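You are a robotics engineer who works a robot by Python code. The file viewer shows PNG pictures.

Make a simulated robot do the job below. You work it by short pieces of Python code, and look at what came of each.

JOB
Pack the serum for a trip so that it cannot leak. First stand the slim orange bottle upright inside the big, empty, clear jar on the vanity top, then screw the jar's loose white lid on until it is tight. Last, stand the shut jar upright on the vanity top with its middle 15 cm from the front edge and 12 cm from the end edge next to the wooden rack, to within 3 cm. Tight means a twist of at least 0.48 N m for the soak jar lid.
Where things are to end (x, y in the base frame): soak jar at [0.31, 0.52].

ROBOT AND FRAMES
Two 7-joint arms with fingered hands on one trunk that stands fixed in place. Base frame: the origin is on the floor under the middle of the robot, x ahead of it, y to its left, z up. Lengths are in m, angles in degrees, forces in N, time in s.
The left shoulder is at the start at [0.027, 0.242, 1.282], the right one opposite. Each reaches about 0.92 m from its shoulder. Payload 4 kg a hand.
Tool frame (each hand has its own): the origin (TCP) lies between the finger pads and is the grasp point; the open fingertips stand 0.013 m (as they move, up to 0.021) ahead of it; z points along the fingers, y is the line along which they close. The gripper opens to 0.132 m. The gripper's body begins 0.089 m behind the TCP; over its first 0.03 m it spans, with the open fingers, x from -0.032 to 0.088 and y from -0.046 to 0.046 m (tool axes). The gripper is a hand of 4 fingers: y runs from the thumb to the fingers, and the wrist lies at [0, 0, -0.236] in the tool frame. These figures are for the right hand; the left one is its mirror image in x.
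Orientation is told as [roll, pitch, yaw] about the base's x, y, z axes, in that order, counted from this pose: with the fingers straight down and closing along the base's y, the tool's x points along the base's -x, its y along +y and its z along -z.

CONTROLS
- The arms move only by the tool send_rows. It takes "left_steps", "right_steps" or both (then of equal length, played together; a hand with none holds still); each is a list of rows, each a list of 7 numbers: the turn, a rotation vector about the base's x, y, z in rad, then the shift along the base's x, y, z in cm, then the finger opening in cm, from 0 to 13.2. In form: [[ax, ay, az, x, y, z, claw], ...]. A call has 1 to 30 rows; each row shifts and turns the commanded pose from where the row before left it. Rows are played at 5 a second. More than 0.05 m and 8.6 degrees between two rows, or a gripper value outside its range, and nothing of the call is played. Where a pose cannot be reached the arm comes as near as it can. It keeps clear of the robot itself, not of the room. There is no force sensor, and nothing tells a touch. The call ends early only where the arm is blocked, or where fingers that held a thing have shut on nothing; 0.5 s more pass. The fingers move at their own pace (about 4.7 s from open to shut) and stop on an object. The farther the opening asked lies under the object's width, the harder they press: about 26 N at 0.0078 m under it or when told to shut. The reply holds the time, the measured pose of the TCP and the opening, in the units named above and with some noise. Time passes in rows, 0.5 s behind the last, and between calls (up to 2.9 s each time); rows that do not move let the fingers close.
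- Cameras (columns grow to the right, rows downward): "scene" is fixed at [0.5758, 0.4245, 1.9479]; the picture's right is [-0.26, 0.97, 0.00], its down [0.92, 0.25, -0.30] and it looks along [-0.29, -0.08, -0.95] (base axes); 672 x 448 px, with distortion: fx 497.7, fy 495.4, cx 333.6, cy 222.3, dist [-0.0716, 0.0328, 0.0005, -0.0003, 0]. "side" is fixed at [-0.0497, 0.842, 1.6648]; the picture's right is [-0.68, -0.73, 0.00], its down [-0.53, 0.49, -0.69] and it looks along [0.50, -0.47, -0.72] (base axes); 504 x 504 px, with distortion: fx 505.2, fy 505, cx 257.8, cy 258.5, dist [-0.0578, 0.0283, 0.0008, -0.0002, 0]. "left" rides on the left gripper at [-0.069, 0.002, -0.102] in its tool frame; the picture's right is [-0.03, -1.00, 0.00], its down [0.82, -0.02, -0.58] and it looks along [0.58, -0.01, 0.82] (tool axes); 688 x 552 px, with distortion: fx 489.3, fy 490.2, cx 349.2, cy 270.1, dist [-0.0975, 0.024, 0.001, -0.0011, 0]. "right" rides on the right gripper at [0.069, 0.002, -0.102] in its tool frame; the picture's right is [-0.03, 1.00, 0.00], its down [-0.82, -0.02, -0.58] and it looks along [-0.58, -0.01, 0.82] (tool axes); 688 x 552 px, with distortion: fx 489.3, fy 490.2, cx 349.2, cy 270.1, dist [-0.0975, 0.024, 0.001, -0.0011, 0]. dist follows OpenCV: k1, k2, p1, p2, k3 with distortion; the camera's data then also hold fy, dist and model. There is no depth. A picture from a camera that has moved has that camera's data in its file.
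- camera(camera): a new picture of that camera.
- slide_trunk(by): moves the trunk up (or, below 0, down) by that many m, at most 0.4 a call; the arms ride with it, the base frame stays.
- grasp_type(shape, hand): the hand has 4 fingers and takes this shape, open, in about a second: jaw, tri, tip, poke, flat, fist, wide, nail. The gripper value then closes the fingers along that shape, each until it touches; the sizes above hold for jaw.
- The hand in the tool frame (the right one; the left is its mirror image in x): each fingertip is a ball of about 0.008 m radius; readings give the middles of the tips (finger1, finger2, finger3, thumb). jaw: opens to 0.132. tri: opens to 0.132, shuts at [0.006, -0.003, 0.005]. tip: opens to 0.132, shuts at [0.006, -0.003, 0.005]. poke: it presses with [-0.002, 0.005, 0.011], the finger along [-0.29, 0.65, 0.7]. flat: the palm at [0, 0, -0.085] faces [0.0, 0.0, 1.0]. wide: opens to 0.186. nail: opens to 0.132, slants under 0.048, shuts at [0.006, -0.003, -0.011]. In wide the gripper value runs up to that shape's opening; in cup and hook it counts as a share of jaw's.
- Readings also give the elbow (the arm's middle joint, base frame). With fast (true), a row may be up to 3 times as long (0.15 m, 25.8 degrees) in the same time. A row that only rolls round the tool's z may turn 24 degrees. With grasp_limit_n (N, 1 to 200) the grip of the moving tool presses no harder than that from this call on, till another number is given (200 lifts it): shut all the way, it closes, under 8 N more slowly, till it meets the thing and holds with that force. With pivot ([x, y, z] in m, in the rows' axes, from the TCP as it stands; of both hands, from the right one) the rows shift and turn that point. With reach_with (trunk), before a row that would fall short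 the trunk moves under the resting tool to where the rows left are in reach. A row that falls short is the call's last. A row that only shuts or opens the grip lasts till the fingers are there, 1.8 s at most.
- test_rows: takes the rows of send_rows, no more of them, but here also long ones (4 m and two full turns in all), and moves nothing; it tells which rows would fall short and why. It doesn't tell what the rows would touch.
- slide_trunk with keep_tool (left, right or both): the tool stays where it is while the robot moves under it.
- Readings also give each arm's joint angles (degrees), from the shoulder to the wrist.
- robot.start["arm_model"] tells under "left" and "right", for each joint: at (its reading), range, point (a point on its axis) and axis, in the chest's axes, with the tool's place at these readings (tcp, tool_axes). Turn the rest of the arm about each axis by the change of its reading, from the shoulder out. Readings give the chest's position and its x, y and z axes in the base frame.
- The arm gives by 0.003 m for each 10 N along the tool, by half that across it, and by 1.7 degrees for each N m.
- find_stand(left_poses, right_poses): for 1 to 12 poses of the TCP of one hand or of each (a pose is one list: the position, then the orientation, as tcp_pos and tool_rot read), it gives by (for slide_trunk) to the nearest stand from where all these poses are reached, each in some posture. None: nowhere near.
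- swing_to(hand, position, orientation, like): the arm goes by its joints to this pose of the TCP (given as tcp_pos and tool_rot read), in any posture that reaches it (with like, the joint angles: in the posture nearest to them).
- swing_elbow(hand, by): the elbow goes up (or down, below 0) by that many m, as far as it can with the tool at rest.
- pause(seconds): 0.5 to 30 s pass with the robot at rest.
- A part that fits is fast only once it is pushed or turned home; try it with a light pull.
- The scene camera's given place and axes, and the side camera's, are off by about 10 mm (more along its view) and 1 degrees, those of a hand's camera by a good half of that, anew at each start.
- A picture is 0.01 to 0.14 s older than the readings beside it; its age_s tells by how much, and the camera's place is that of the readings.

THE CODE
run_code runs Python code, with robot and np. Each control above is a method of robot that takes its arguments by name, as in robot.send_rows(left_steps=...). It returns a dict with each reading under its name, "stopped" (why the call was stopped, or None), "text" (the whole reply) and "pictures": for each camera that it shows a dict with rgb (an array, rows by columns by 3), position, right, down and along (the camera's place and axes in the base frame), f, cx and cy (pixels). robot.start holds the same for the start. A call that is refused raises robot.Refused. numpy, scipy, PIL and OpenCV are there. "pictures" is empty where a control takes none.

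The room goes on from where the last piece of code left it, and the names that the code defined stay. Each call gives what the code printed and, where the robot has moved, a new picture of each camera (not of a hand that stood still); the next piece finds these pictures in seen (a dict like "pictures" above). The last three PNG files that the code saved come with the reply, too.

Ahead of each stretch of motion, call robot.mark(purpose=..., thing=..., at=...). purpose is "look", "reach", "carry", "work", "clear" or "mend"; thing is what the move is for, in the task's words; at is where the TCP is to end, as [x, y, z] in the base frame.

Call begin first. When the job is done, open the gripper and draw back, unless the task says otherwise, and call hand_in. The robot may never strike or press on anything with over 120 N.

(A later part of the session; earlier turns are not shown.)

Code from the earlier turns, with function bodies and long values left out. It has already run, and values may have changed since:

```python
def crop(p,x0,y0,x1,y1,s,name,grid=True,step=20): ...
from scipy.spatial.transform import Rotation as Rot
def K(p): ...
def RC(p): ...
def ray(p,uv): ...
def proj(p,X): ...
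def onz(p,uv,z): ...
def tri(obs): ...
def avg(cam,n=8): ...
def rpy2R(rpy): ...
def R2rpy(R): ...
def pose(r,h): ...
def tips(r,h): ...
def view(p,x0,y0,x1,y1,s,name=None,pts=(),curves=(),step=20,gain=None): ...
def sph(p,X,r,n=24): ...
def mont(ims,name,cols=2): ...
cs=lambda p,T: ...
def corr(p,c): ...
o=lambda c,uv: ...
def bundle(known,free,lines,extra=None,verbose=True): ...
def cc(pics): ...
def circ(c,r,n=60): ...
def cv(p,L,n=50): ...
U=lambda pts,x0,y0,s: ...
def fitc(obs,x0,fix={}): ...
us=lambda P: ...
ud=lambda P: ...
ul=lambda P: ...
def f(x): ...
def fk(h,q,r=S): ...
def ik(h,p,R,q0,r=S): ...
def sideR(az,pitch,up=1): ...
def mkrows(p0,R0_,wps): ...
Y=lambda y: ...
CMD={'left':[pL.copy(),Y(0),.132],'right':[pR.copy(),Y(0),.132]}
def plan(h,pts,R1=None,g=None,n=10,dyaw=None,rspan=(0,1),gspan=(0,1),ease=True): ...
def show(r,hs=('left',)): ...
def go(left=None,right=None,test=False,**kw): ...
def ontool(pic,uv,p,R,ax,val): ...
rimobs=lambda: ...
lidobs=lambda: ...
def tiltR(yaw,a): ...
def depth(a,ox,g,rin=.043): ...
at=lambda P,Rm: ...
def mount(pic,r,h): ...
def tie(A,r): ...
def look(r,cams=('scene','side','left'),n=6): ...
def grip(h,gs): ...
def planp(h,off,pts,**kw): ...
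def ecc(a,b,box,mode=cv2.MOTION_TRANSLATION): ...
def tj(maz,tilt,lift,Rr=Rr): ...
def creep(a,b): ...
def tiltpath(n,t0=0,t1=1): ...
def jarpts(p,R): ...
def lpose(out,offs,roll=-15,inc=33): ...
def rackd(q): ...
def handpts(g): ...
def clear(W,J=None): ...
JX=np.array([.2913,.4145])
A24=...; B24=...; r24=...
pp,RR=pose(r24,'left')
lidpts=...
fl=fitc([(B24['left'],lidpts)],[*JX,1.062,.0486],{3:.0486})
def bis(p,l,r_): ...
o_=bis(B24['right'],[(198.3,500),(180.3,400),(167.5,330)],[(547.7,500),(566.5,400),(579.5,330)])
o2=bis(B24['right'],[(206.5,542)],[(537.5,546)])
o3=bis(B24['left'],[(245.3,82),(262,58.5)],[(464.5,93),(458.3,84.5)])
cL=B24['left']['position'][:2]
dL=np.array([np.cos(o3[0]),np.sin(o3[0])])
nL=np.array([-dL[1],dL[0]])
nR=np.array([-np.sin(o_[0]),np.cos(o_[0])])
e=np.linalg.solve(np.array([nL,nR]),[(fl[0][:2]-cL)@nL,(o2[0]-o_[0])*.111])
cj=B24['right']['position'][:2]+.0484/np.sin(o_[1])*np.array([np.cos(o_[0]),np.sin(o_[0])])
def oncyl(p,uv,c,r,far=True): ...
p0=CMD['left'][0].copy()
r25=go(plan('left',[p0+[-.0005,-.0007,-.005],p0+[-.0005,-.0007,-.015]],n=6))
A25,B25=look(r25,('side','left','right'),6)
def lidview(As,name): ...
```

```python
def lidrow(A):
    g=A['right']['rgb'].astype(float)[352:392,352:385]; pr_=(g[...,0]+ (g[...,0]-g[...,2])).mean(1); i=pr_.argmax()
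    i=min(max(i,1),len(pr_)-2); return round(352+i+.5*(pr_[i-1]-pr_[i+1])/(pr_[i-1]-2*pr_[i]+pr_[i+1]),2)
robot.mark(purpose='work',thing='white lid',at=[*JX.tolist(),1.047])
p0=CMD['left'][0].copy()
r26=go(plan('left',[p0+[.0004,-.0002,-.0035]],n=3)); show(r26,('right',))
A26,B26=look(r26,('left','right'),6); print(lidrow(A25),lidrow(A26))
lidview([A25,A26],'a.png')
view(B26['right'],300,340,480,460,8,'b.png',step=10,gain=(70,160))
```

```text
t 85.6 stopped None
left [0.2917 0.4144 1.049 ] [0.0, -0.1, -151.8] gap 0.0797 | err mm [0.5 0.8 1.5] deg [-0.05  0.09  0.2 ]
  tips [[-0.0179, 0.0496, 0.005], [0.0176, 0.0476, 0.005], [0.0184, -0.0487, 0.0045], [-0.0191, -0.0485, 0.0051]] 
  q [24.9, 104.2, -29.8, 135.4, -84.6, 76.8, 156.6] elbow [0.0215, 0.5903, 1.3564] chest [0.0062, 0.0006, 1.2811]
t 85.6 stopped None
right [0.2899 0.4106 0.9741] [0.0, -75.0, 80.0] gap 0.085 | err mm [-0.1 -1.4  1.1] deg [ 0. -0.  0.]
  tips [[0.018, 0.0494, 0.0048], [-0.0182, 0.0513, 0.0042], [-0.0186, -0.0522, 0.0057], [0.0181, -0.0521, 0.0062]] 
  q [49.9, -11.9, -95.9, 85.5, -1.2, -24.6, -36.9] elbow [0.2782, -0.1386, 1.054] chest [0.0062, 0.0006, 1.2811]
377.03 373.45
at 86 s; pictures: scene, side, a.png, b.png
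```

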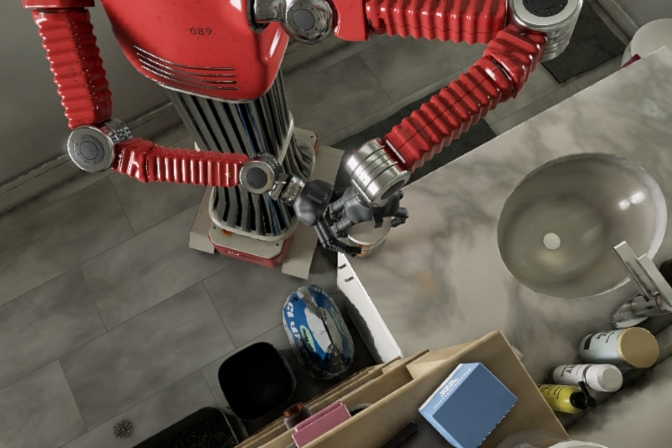

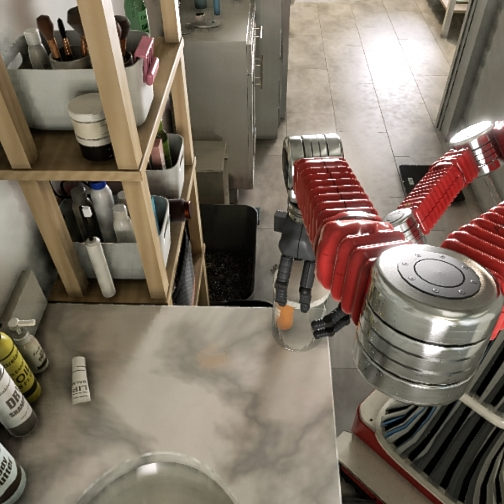

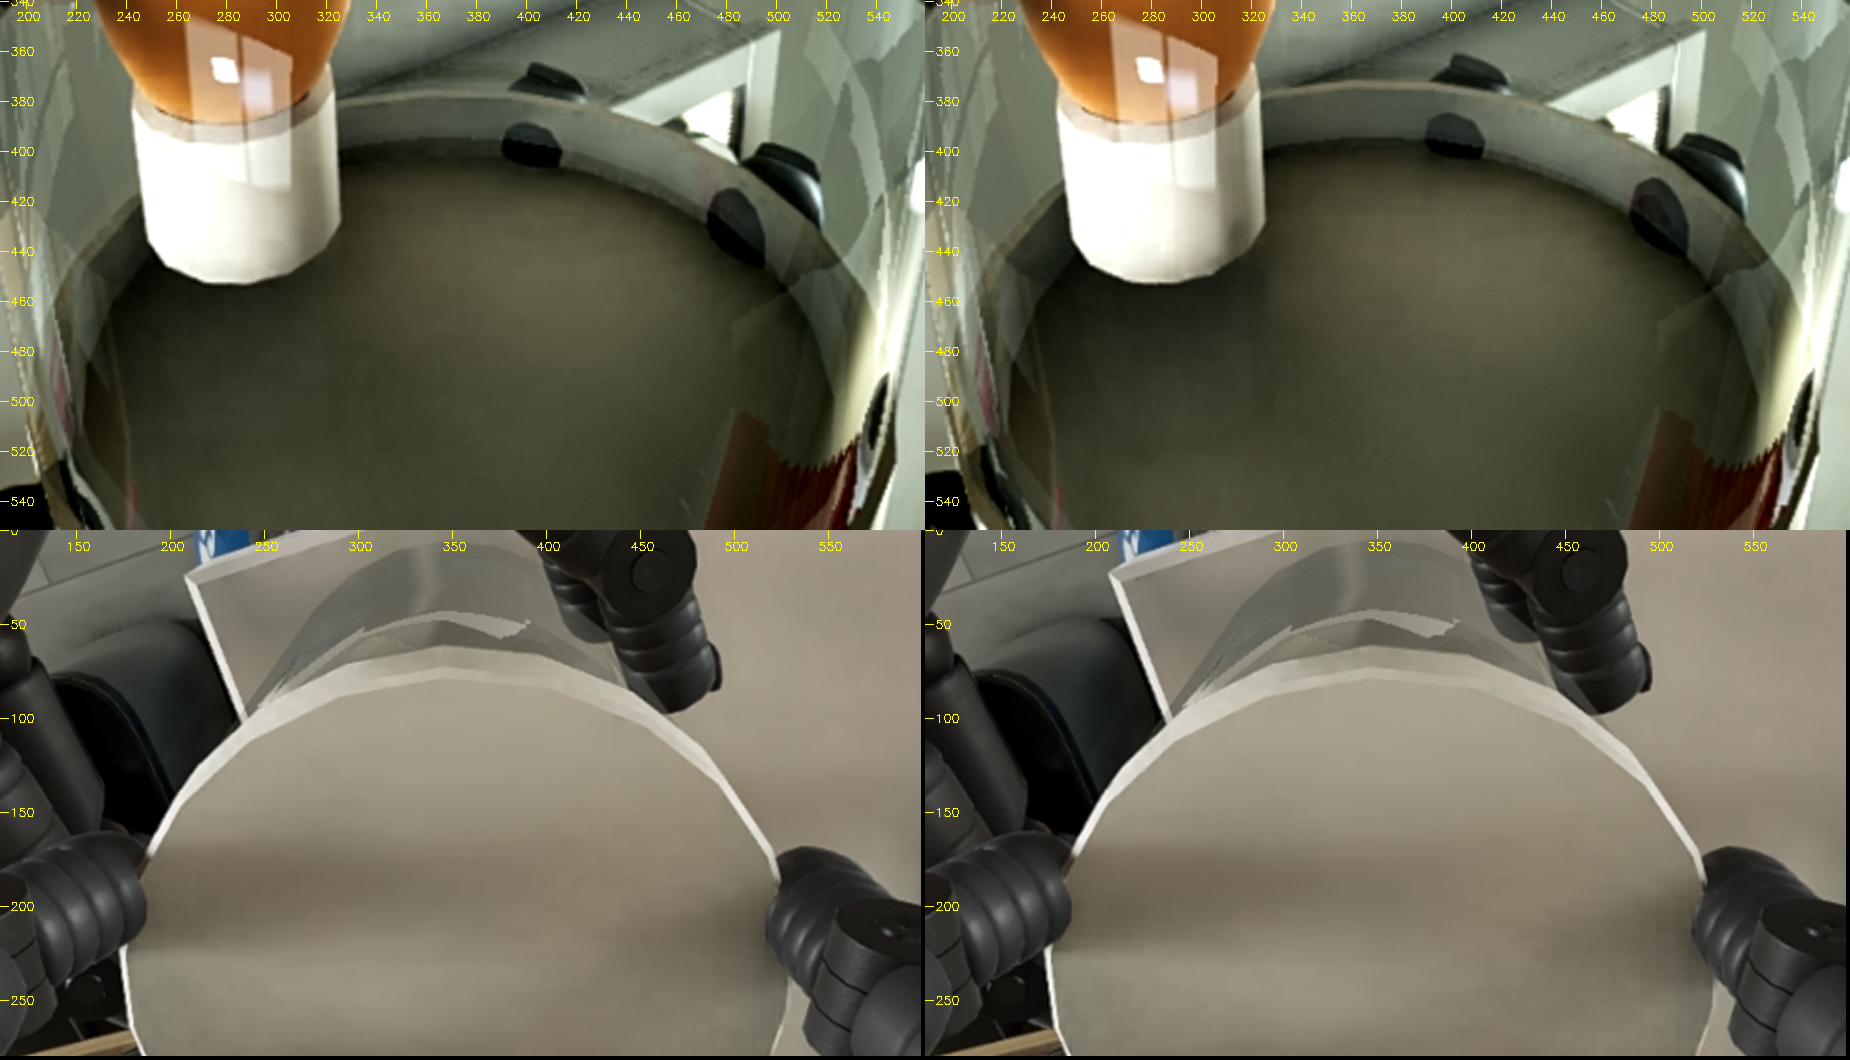

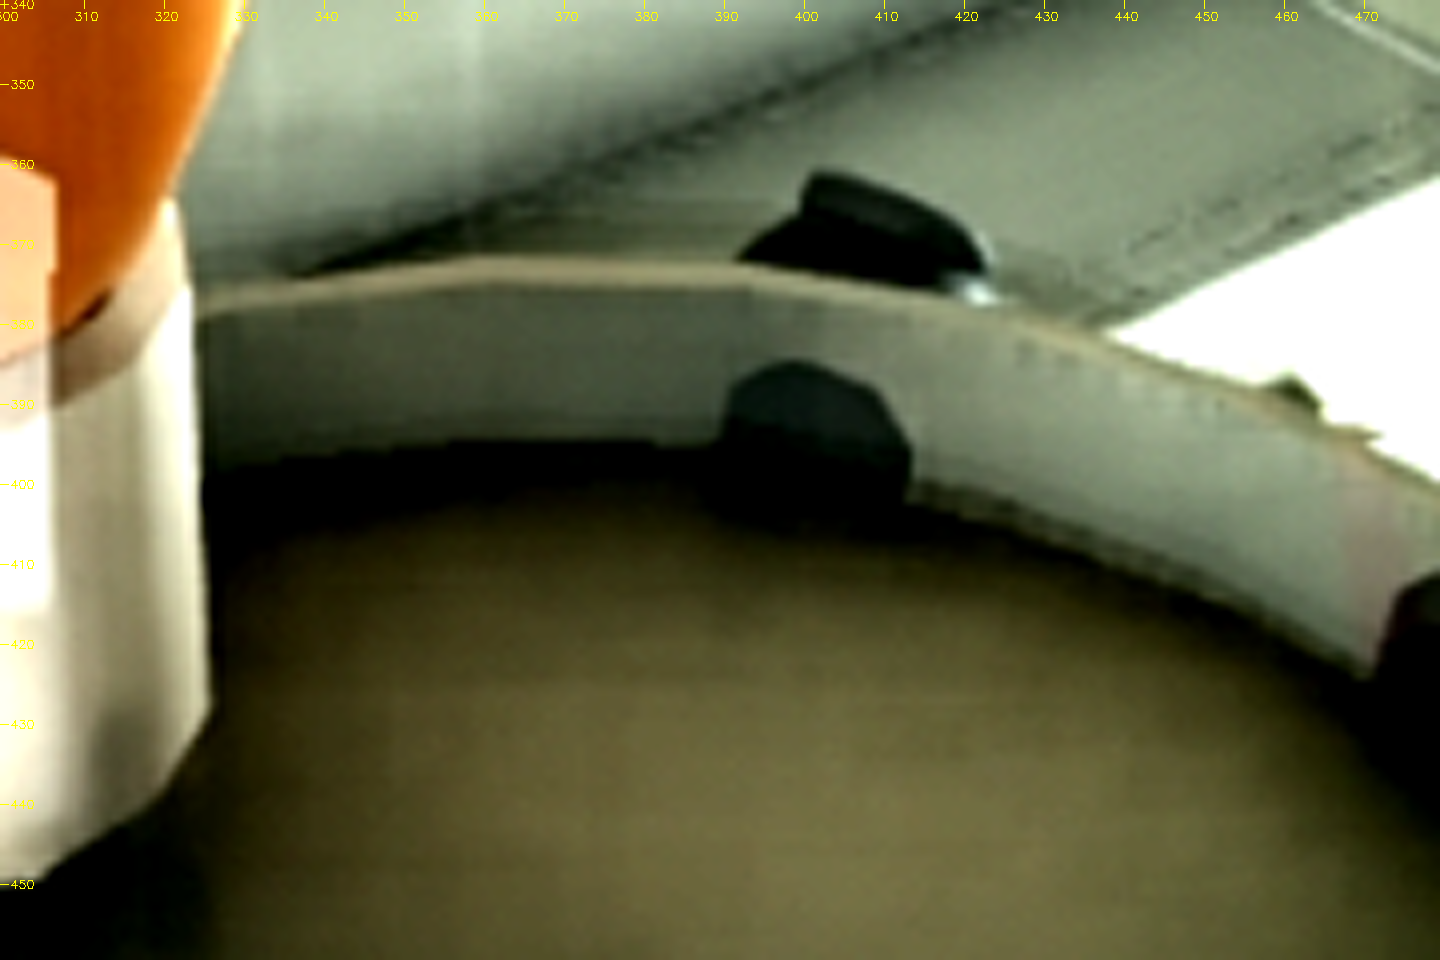

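```python
TURN=[0.0]; HIST=[]
def turn(deg,dz,n):
    p0,Ra,g=CMD['left']; W=[]
    for i in range(1,n+1):
        W.append((p0+[0,0,dz*i/n],Rot.from_euler('z',-deg*i/n,degrees=True).as_matrix()@Ra,g))
    r=go(W); show(r,('right',)); TURN[0]+=deg
    A,B=look(r,('left','right'),6); HIST.append((TURN[0],r,A)); print('turned',TURN[0],'lidrow',lidrow(A),[l for l in r['text'].split('\n') if 'allow' in l])
    return r,A
r27,A27=turn(120,-.002,15)
lidview([A26,A27],'a.png')
view(A27['right'],300,340,480,460,8,'b.png',step=10,gain=(70,160))
```

```text
t 89.2 stopped None
left [0.2912 0.4132 1.0467] [0.0, 0.0, 88.3] gap 0.0792 | err mm [ 0.  -0.4  1.2] deg [ 0.  -0.   0.3]
  tips [[-0.0179, 0.0496, 0.005], [0.0176, 0.0476, 0.005], [0.0184, -0.0487, 0.0045], [-0.0185, -0.0492, 0.0047]] 
  q [26.7, 103.3, -31.3, 135.7, -85.3, 77.6, 37.1] elbow [0.0232, 0.5916, 1.3523] chest [0.006, 0.0004, 1.2811]
t 89.2 stopped None
right [0.2903 0.4105 0.9741] [0.1, -75.0, 79.6] gap 0.085 | err mm [ 0.3 -1.5  1.1] deg [ 0.    0.03 -0.3 ]
  tips [[0.018, 0.0494, 0.0048], [-0.0182, 0.0513, 0.0042], [-0.0186, -0.0522, 0.0057], [0.0195, -0.0528, 0.0054]] 
  q [49.8, -11.9, -95.8, 85.4, -1.4, -24.8, -36.9] elbow [0.2776, -0.1399, 1.0547] chest [0.006, 0.0004, 1.2811]
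turned 120.0 lidrow 370.82 ["left joints allow a turn about the tool's z of: [210.0, -130.0]"]
at 89 s; pictures: scene, left, side, a.png, b.png
```

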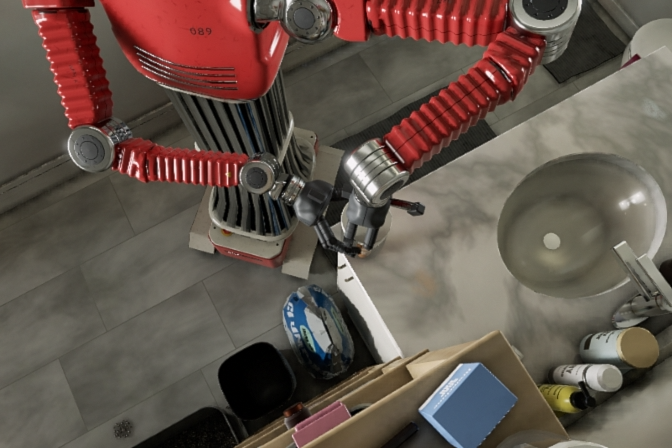

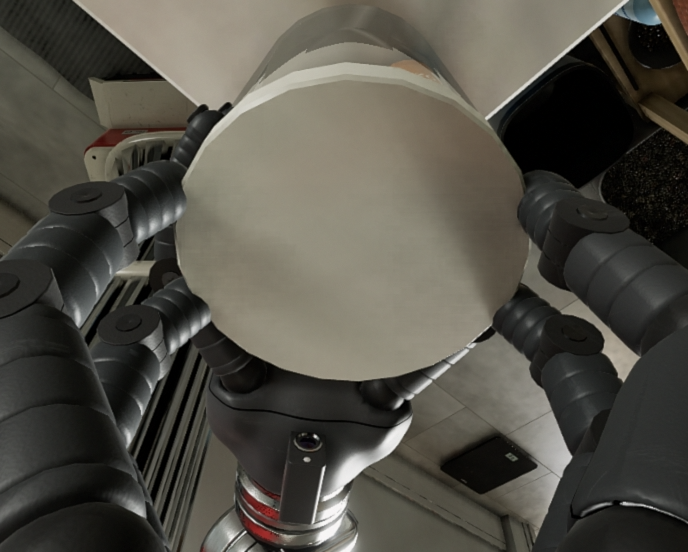

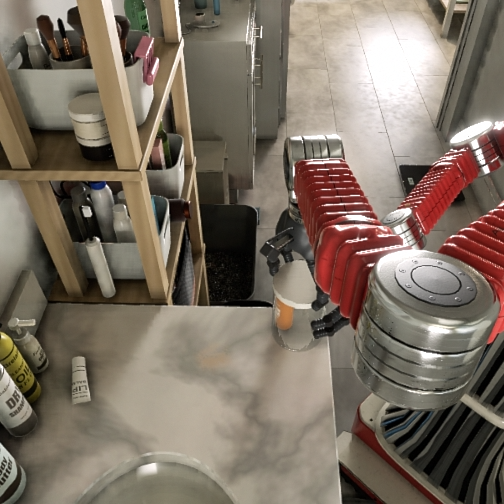

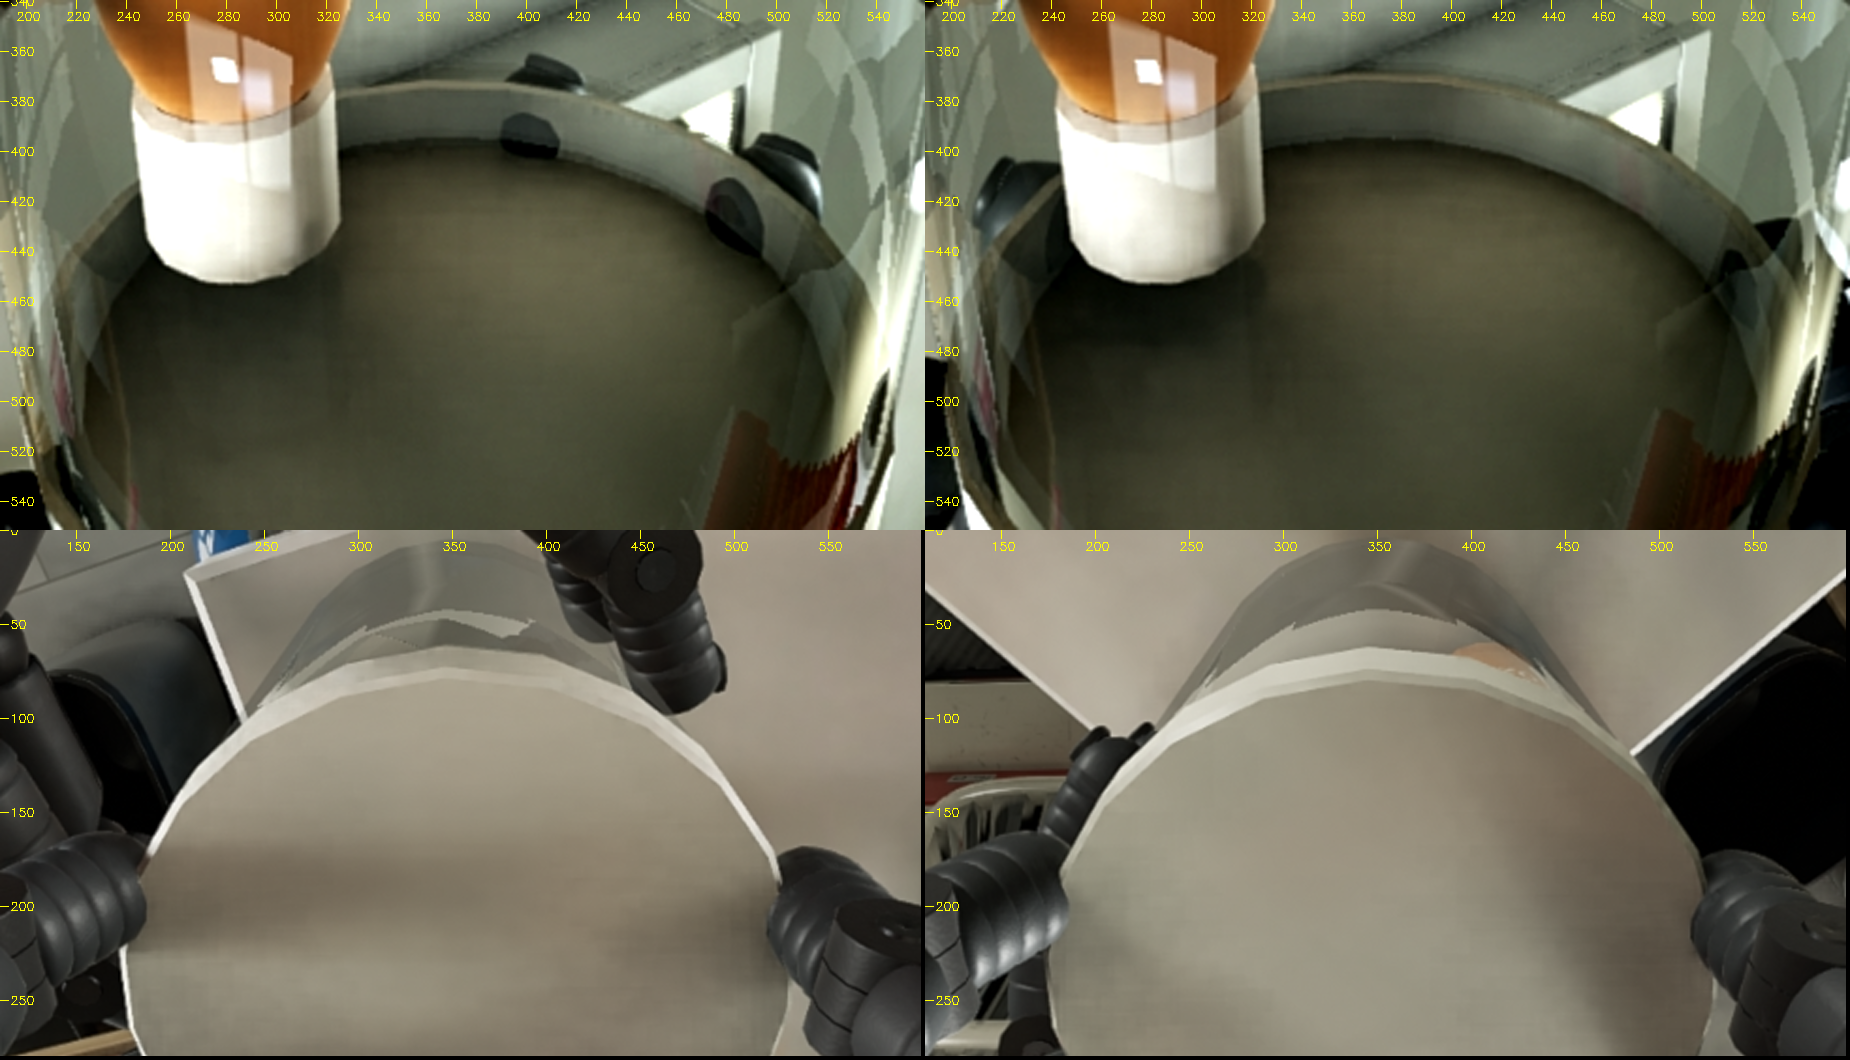

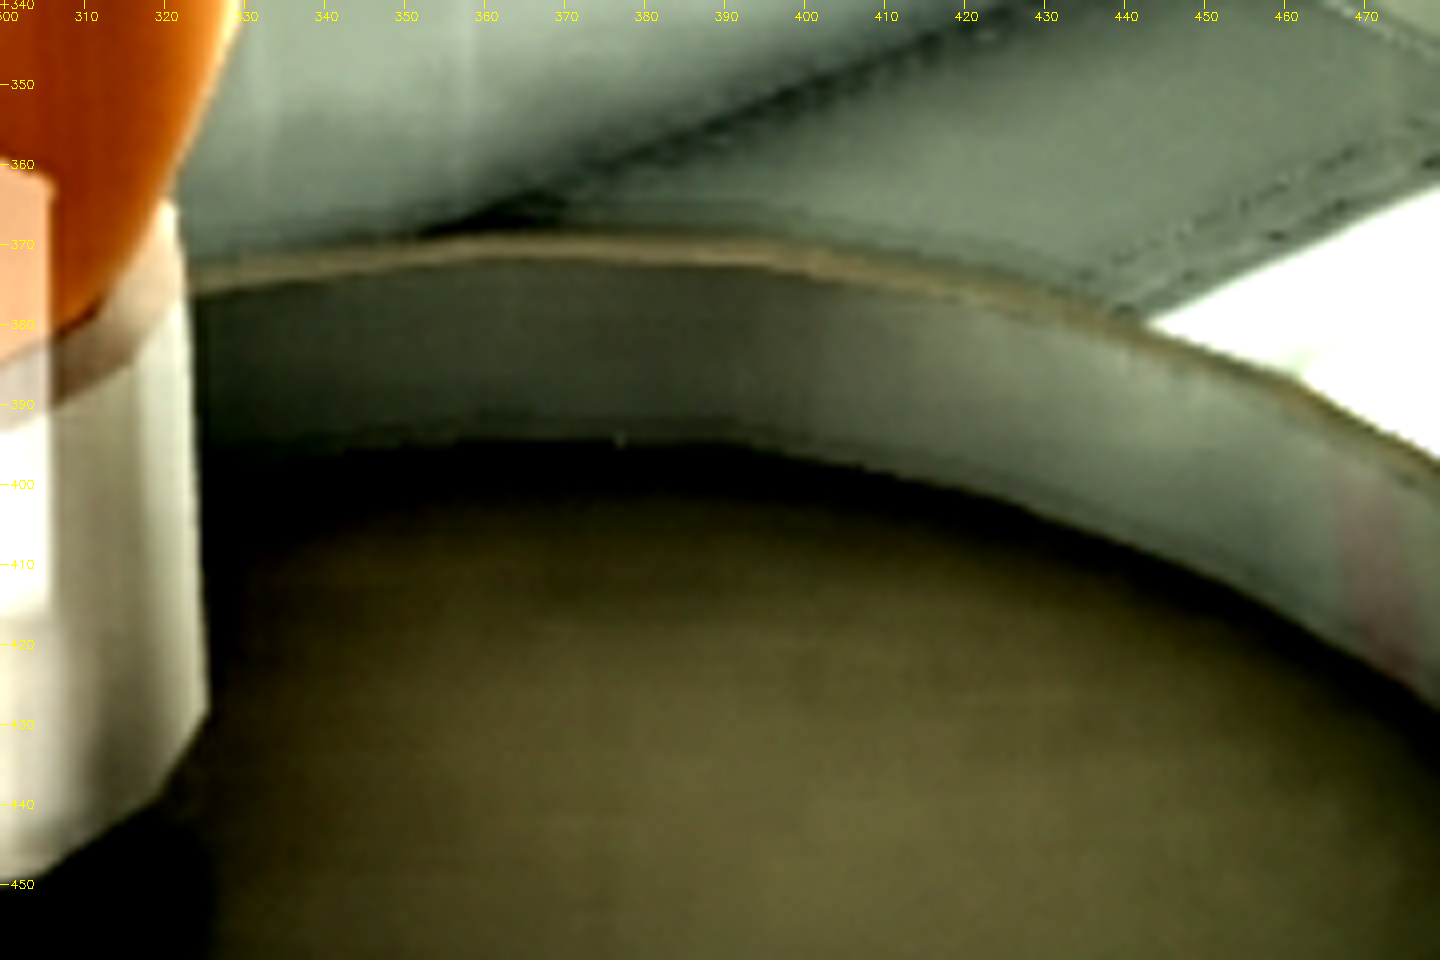

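```python
def yerr(r,h): return np.degrees(Rot.from_matrix(pose(r,h)[1]@CMD[h][1].T).as_rotvec())[2]
for deg in (96,32,16,16,16):
    r28,A28=turn(deg,-.003*deg/360,deg//8)
    if r28['stopped'] or yerr(r28,'left')>.75 or yerr(r28,'right')<-.75: break
lidview([A27,A28],'a.png')
view(A28['right'],300,340,480,460,8,'b.png',step=10,gain=(70,160))
```

```text
t 92.1 stopped None
left [0.2912 0.4138 1.047 ] [0.2, 0.2, -7.5] gap 0.0792 | err mm [0.  0.2 2.3] deg [0.23 0.17 0.5 ]
  tips [[-0.0179, 0.0496, 0.005], [0.0176, 0.0476, 0.005], [0.0184, -0.0487, 0.0045], [-0.0185, -0.0492, 0.0047]] 
  q [27.6, 102.7, -32.0, 135.7, -85.8, 78.6, -58.5] elbow [0.0222, 0.5909, 1.3486] chest [0.0063, 0.0005, 1.2811]
t 92.1 stopped None
right [0.2904 0.4102 0.9741] [0.2, -75.0, 79.5] gap 0.085 | err mm [ 0.4 -1.8  1.1] deg [ 0.01  0.05 -0.31]
  tips [[0.018, 0.0494, 0.0048], [-0.0182, 0.0513, 0.0042], [-0.0186, -0.0522, 0.0057], [0.0195, -0.0528, 0.0054]] 
  q [49.8, -11.8, -95.8, 85.5, -1.4, -24.9, -36.9] elbow [0.2758, -0.1397, 1.0534] chest [0.0063, 0.0005, 1.2811]
turned 216.0 lidrow 348.5 ["left joints allow a turn about the tool's z of: [110.0, -230.0]"]
t 93.4 stopped None
left [0.2914 0.4139 1.0467] [0.2, 0.3, -39.6] gap 0.0792 | err mm [0.2 0.3 2.3] deg [0.35 0.1  0.4 ]
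  tips [[-0.0179, 0.0496, 0.005], [0.0176, 0.0476, 0.005], [0.0184, -0.0487, 0.0045], [-0.0185, -0.0492, 0.0047]] 
  q [27.9, 102.7, -32.3, 135.8, -86.0, 78.5, -90.4] elbow [0.0232, 0.5916, 1.3488] chest [0.0063, 0.0007, 1.2811]
t 93.4 stopped None
right [0.2905 0.41   0.9741] [0.4, -75.0, 79.2] gap 0.0849 | err mm [ 0.5 -2.   1.1] deg [ 0.02  0.1  -0.41]
  tips [[0.018, 0.0494, 0.0048], [-0.0182, 0.0513, 0.0042], [-0.0186, -0.0522, 0.0057], [0.0184, -0.0516, 0.0043]] 
  q [49.7, -11.8, -95.7, 85.6, -1.5, -25.0, -36.8] elbow [0.2764, -0.1378, 1.0525] chest [0.0063, 0.0007, 1.2811]
turned 248.0 lidrow 351.03 ["left joints allow a turn about the tool's z of: [80.0, -260.0]"]
t 94.3 stopped None
left [0.2914 0.4141 1.0466] [0.1, 0.2, -54.5] gap 0.0793 | err mm [0.2 0.5 2.3] deg [0.22 0.03 1.5 ]
  tips [[-0.0179, 0.0496, 0.005], [0.0176, 0.0476, 0.005], [0.0184, -0.0487, 0.0045], [-0.0185, -0.0492, 0.0047]] 
  q [28.1, 102.8, -32.6, 135.8, -86.0, 78.2, -105.4] elbow [0.0215, 0.5907, 1.3506] chest [0.0061, 0.0005, 1.2811]
t 94.3 stopped None
right [0.2898 0.4112 0.9749] [0.4, -75.0, 78.5] gap 0.0848 | err mm [-0.2 -0.8  1.9] deg [ 0.02  0.1  -1.11]
  tips [[0.018, 0.0494, 0.0048], [-0.0182, 0.0513, 0.0042], [-0.0186, -0.0522, 0.0057], [0.0184, -0.0516, 0.0043]] 
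  q [49.0, -11.9, -95.4, 85.7, -2.2, -25.9, -36.8] elbow [0.2726, -0.137, 1.0482] chest [0.0061, 0.0005, 1.2811]
turned 264.0 lidrow 350.61 ["left joints allow a turn about the tool's z of: [60.0, -280.0]"]
at 94 s; pictures: scene, left, side, a.png, b.png
```

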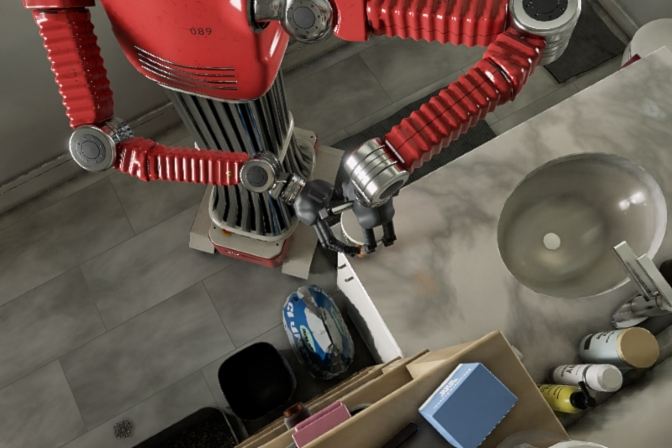

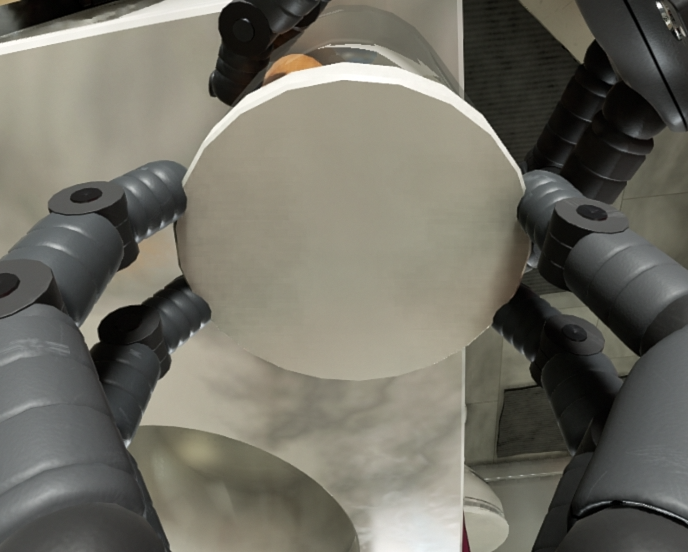

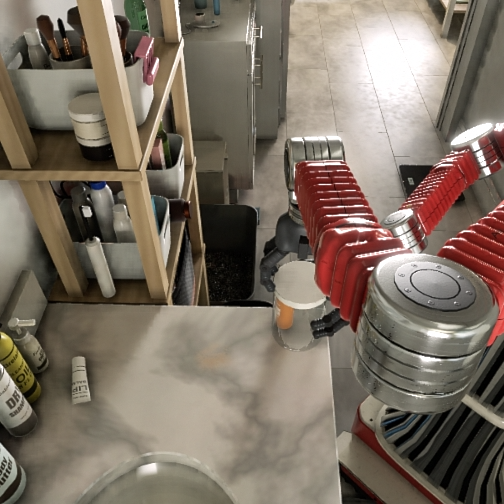

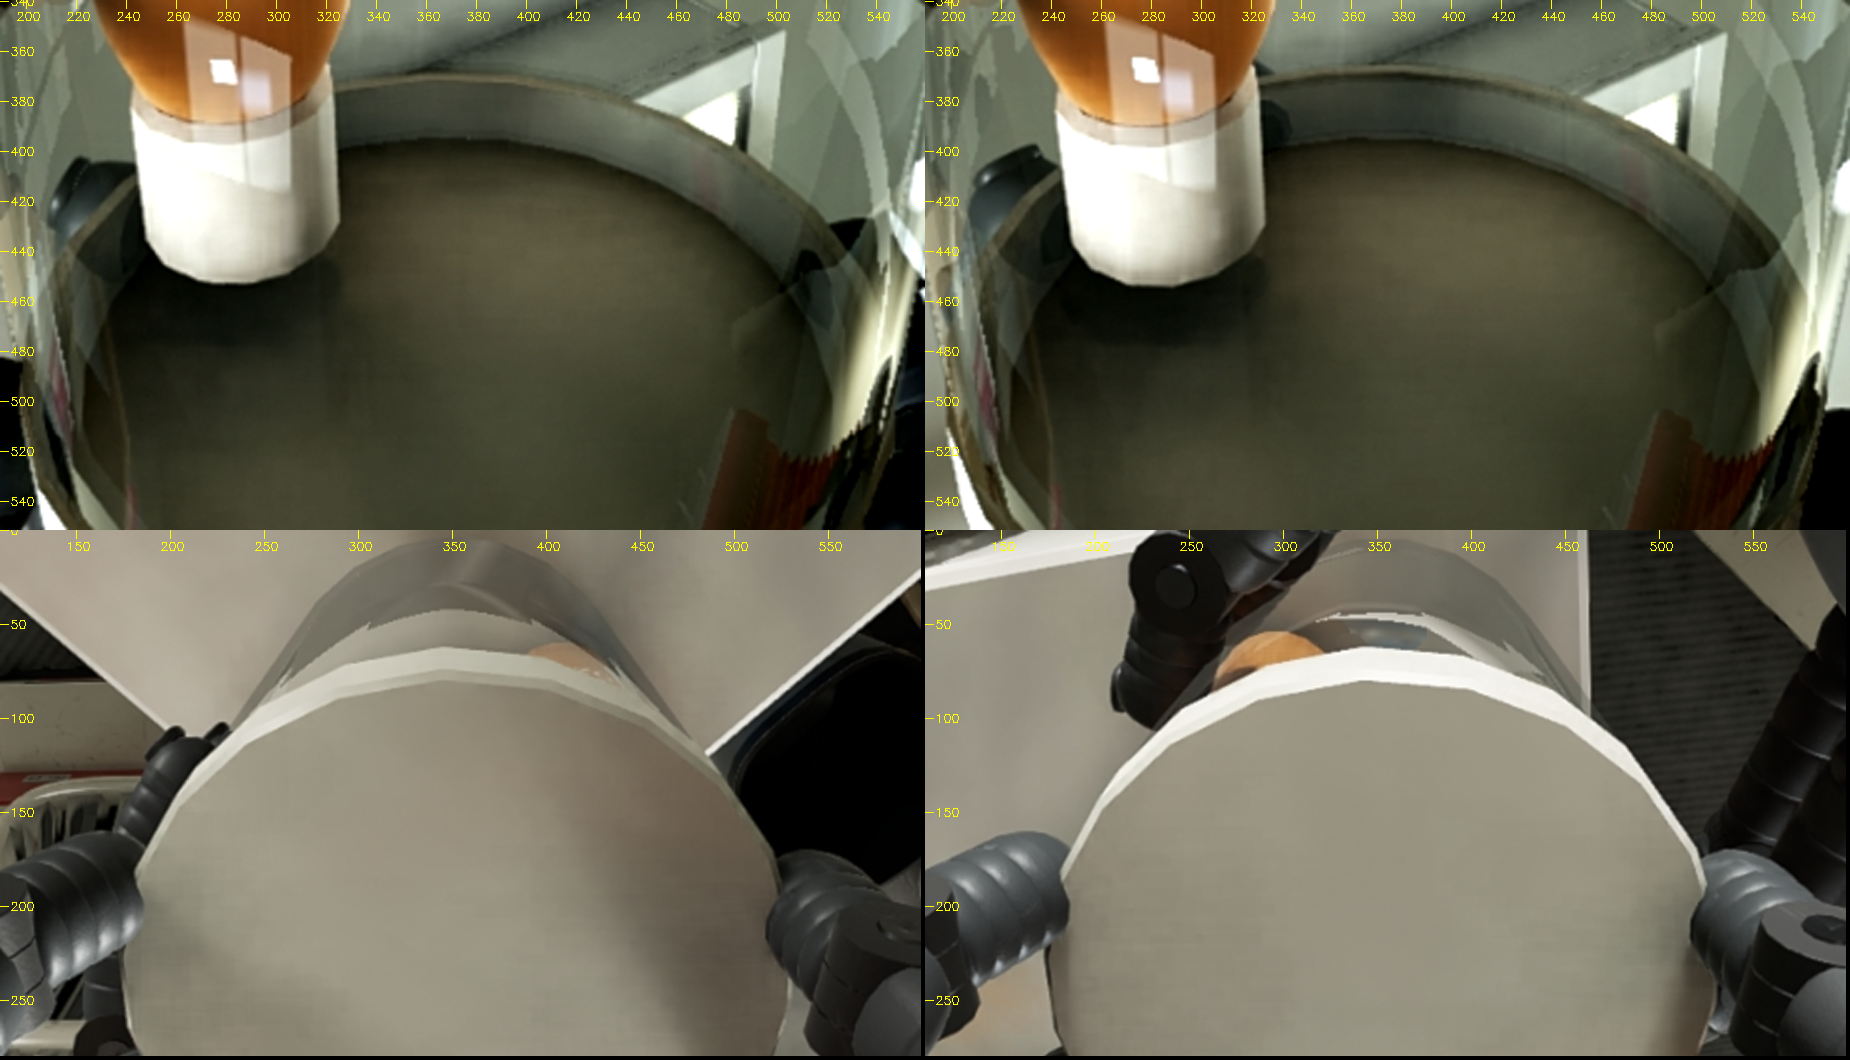

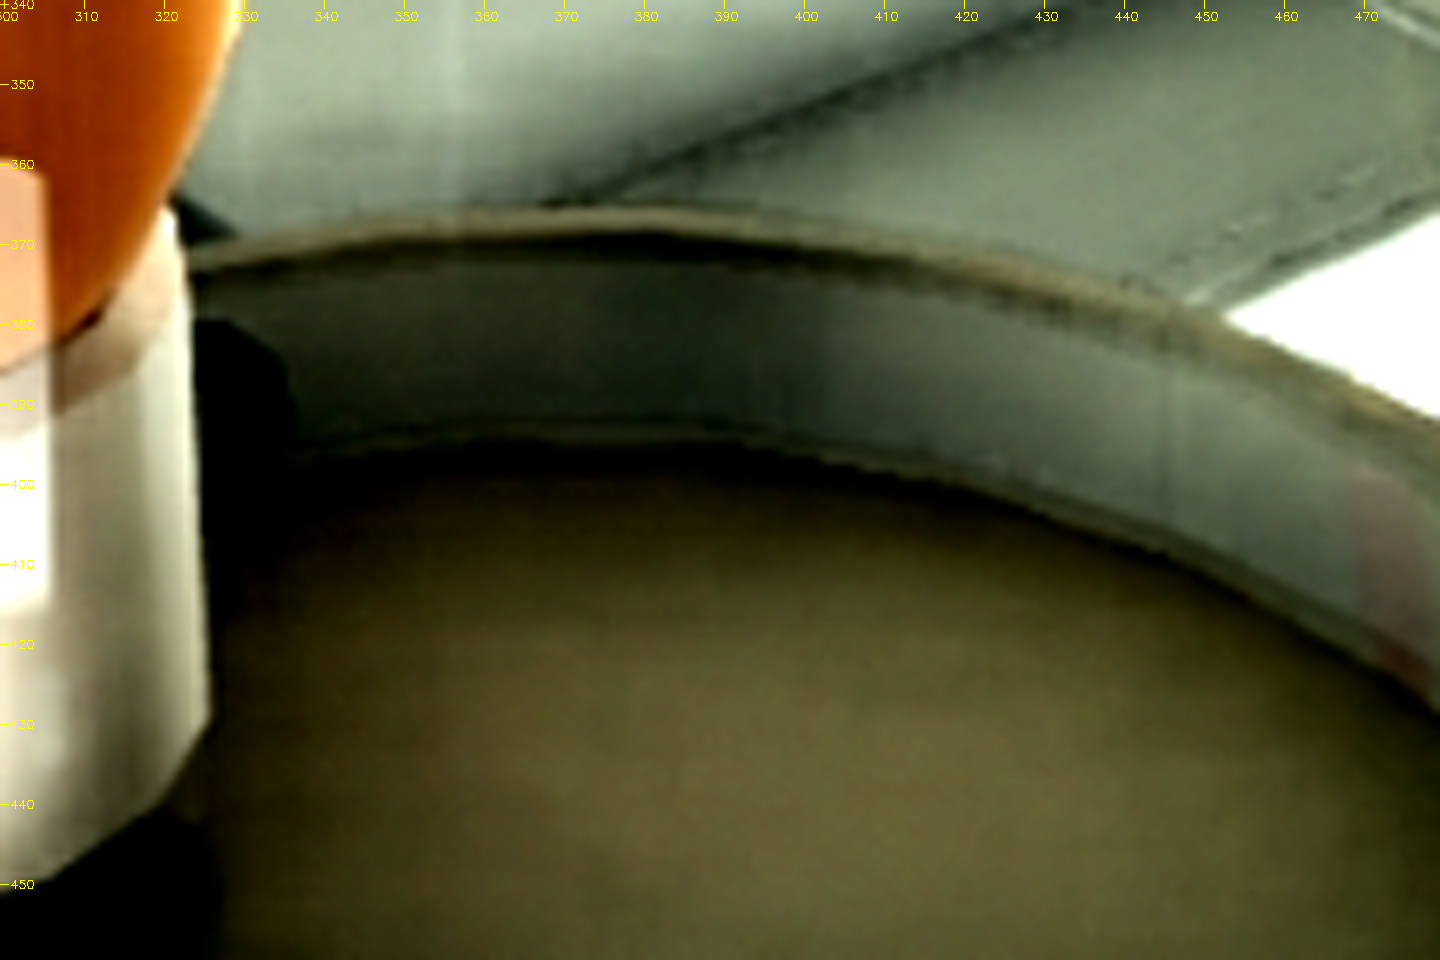

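```python
r29,A29=turn(2.5,0,1)
lidview([A28,A29],'a.png')
```

```text
t 95.0 stopped None
left [0.2913 0.4142 1.0466] [0.1, 0.0, -57.0] gap 0.0792 | err mm [0.1 0.6 2.3] deg [ 0.05 -0.08  1.5 ]
  tips [[-0.0179, 0.0496, 0.005], [0.0176, 0.0476, 0.005], [0.0184, -0.0487, 0.0045], [-0.0185, -0.0492, 0.0047]] 
  q [28.2, 103.1, -33.0, 135.8, -85.9, 77.7, -108.3] elbow [0.0208, 0.5921, 1.3508] chest [0.0063, 0.0004, 1.2811]
t 95.0 stopped None
right [0.2898 0.4112 0.9749] [0.3, -75.1, 78.2] gap 0.0846 | err mm [-0.2 -0.8  1.9] deg [ 0.11  0.06 -1.51]
  tips [[0.018, 0.0494, 0.0048], [-0.0182, 0.0513, 0.0042], [-0.0186, -0.0522, 0.0057], [0.0184, -0.0516, 0.0043]] 
  q [48.8, -12.0, -95.3, 85.8, -2.4, -26.1, -36.8] elbow [0.2753, -0.1418, 1.0519] chest [0.0063, 0.0004, 1.2811]
turned 266.5 lidrow 351.13 ["left joints allow a turn about the tool's z of: [60.0, -280.0]"]
at 95 s; pictures: scene, side, a.png
```

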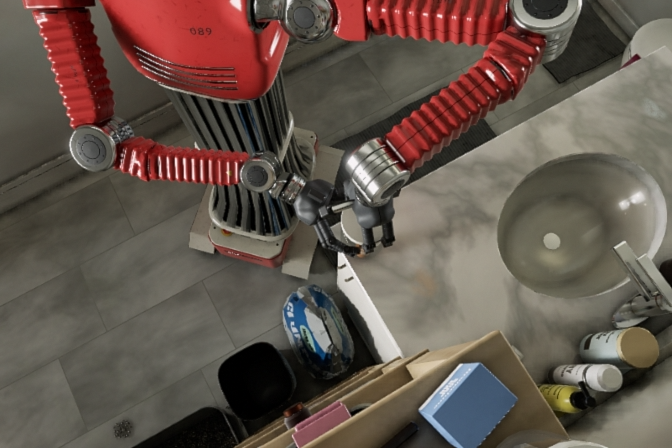

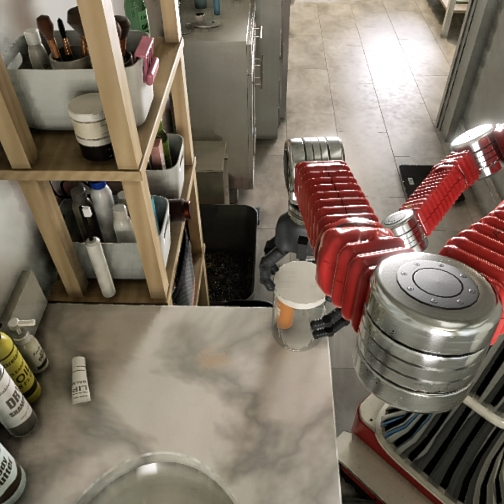

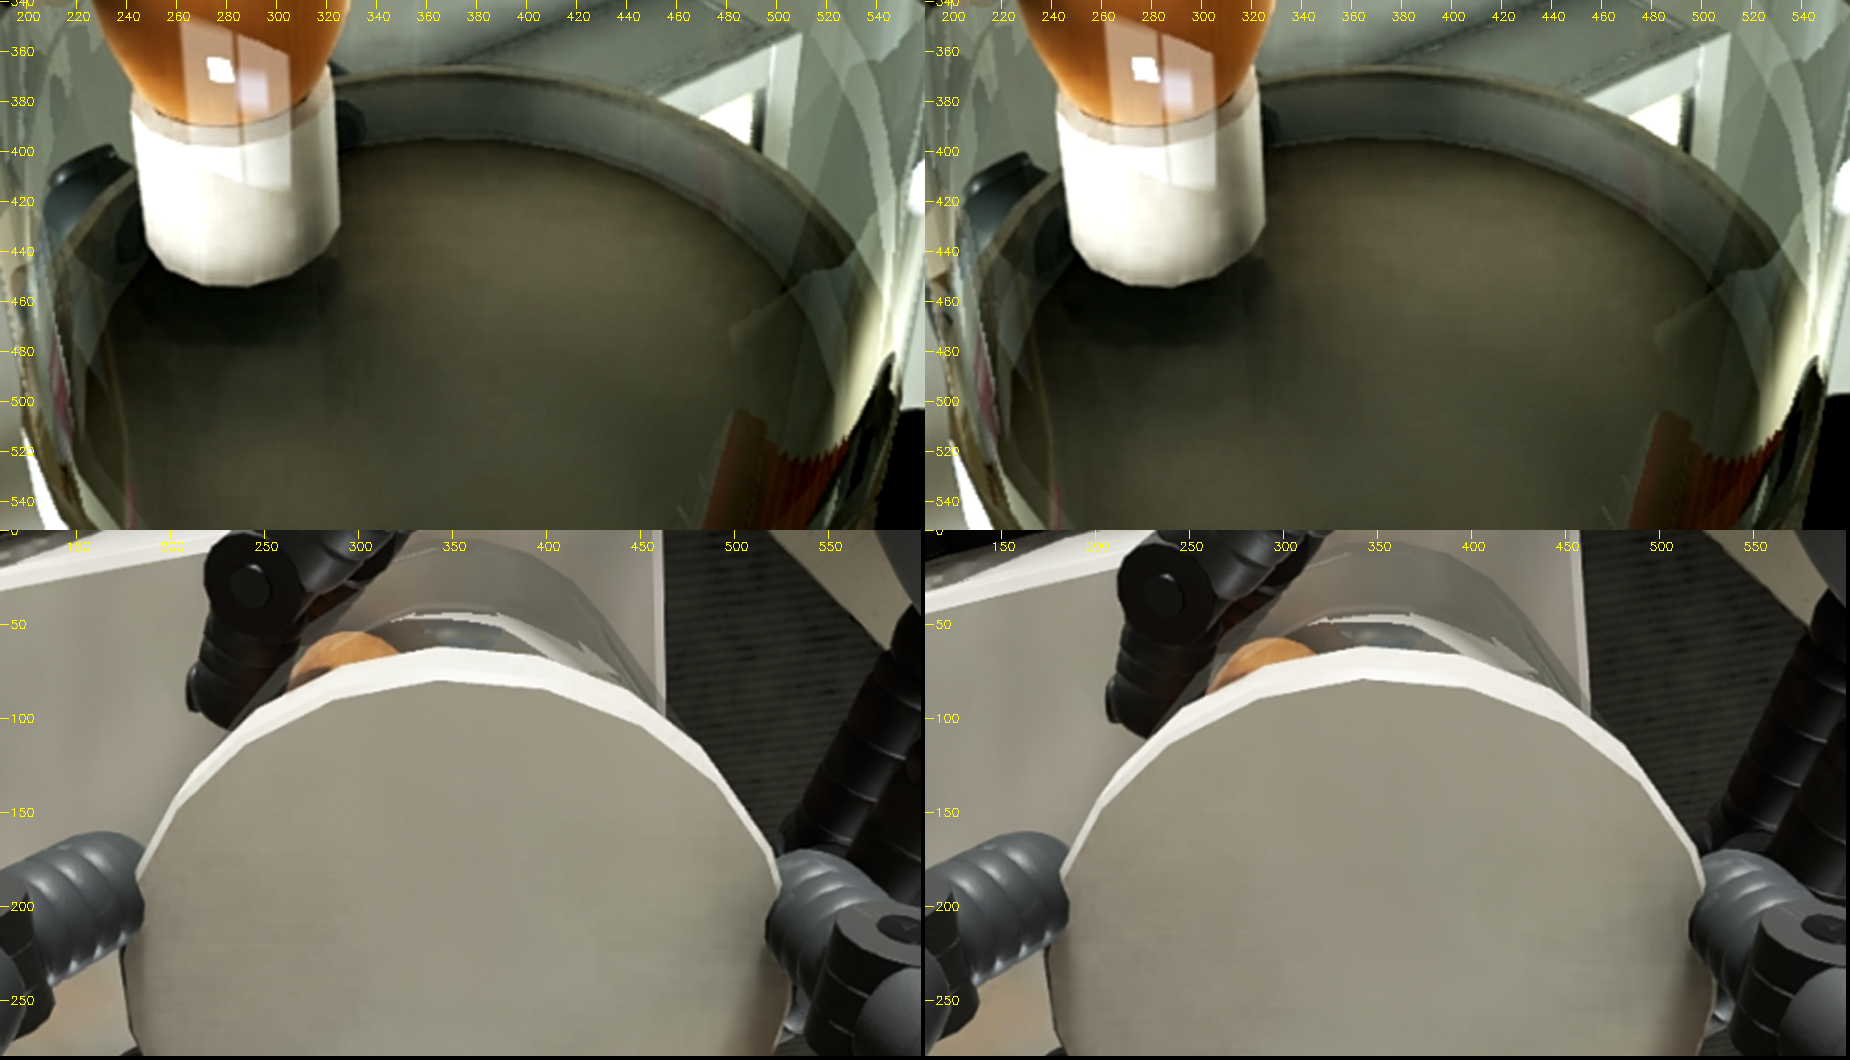

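```python
r30,A30=turn(4.5,0,1)
lidview([A29,A30],'a.png')
```

```text
t 95.7 stopped None
left [0.2911 0.4143 1.0467] [0.3, 0.2, -61.3] gap 0.0792 | err mm [-0.1  0.7  2.4] deg [ 0.32 -0.17  1.7 ]
  tips [[-0.0179, 0.0496, 0.005], [0.0176, 0.0476, 0.005], [0.0184, -0.0487, 0.0045], [-0.0185, -0.0492, 0.0047]] 
  q [28.3, 103.1, -32.9, 135.9, -85.9, 77.8, -112.4] elbow [0.0208, 0.5921, 1.3508] chest [0.0064, 0.0006, 1.2811]
t 95.7 stopped None
right [0.2898 0.4112 0.9749] [0.4, -75.0, 78.0] gap 0.0846 | err mm [-0.2 -0.8  1.9] deg [ 0.02  0.1  -1.61]
  tips [[0.018, 0.0494, 0.0048], [-0.0182, 0.0513, 0.0042], [-0.0177, -0.0496, 0.0053], [0.0184, -0.0516, 0.0043]] 
  q [48.6, -12.0, -95.2, 85.9, -2.6, -26.3, -36.8] elbow [0.2723, -0.1362, 1.0464] chest [0.0064, 0.0006, 1.2811]
turned 271.0 lidrow 350.85 ["left joints allow a turn about the tool's z of: [50.0, -290.0]"]
at 96 s; pictures: scene, left, side, a.png
```

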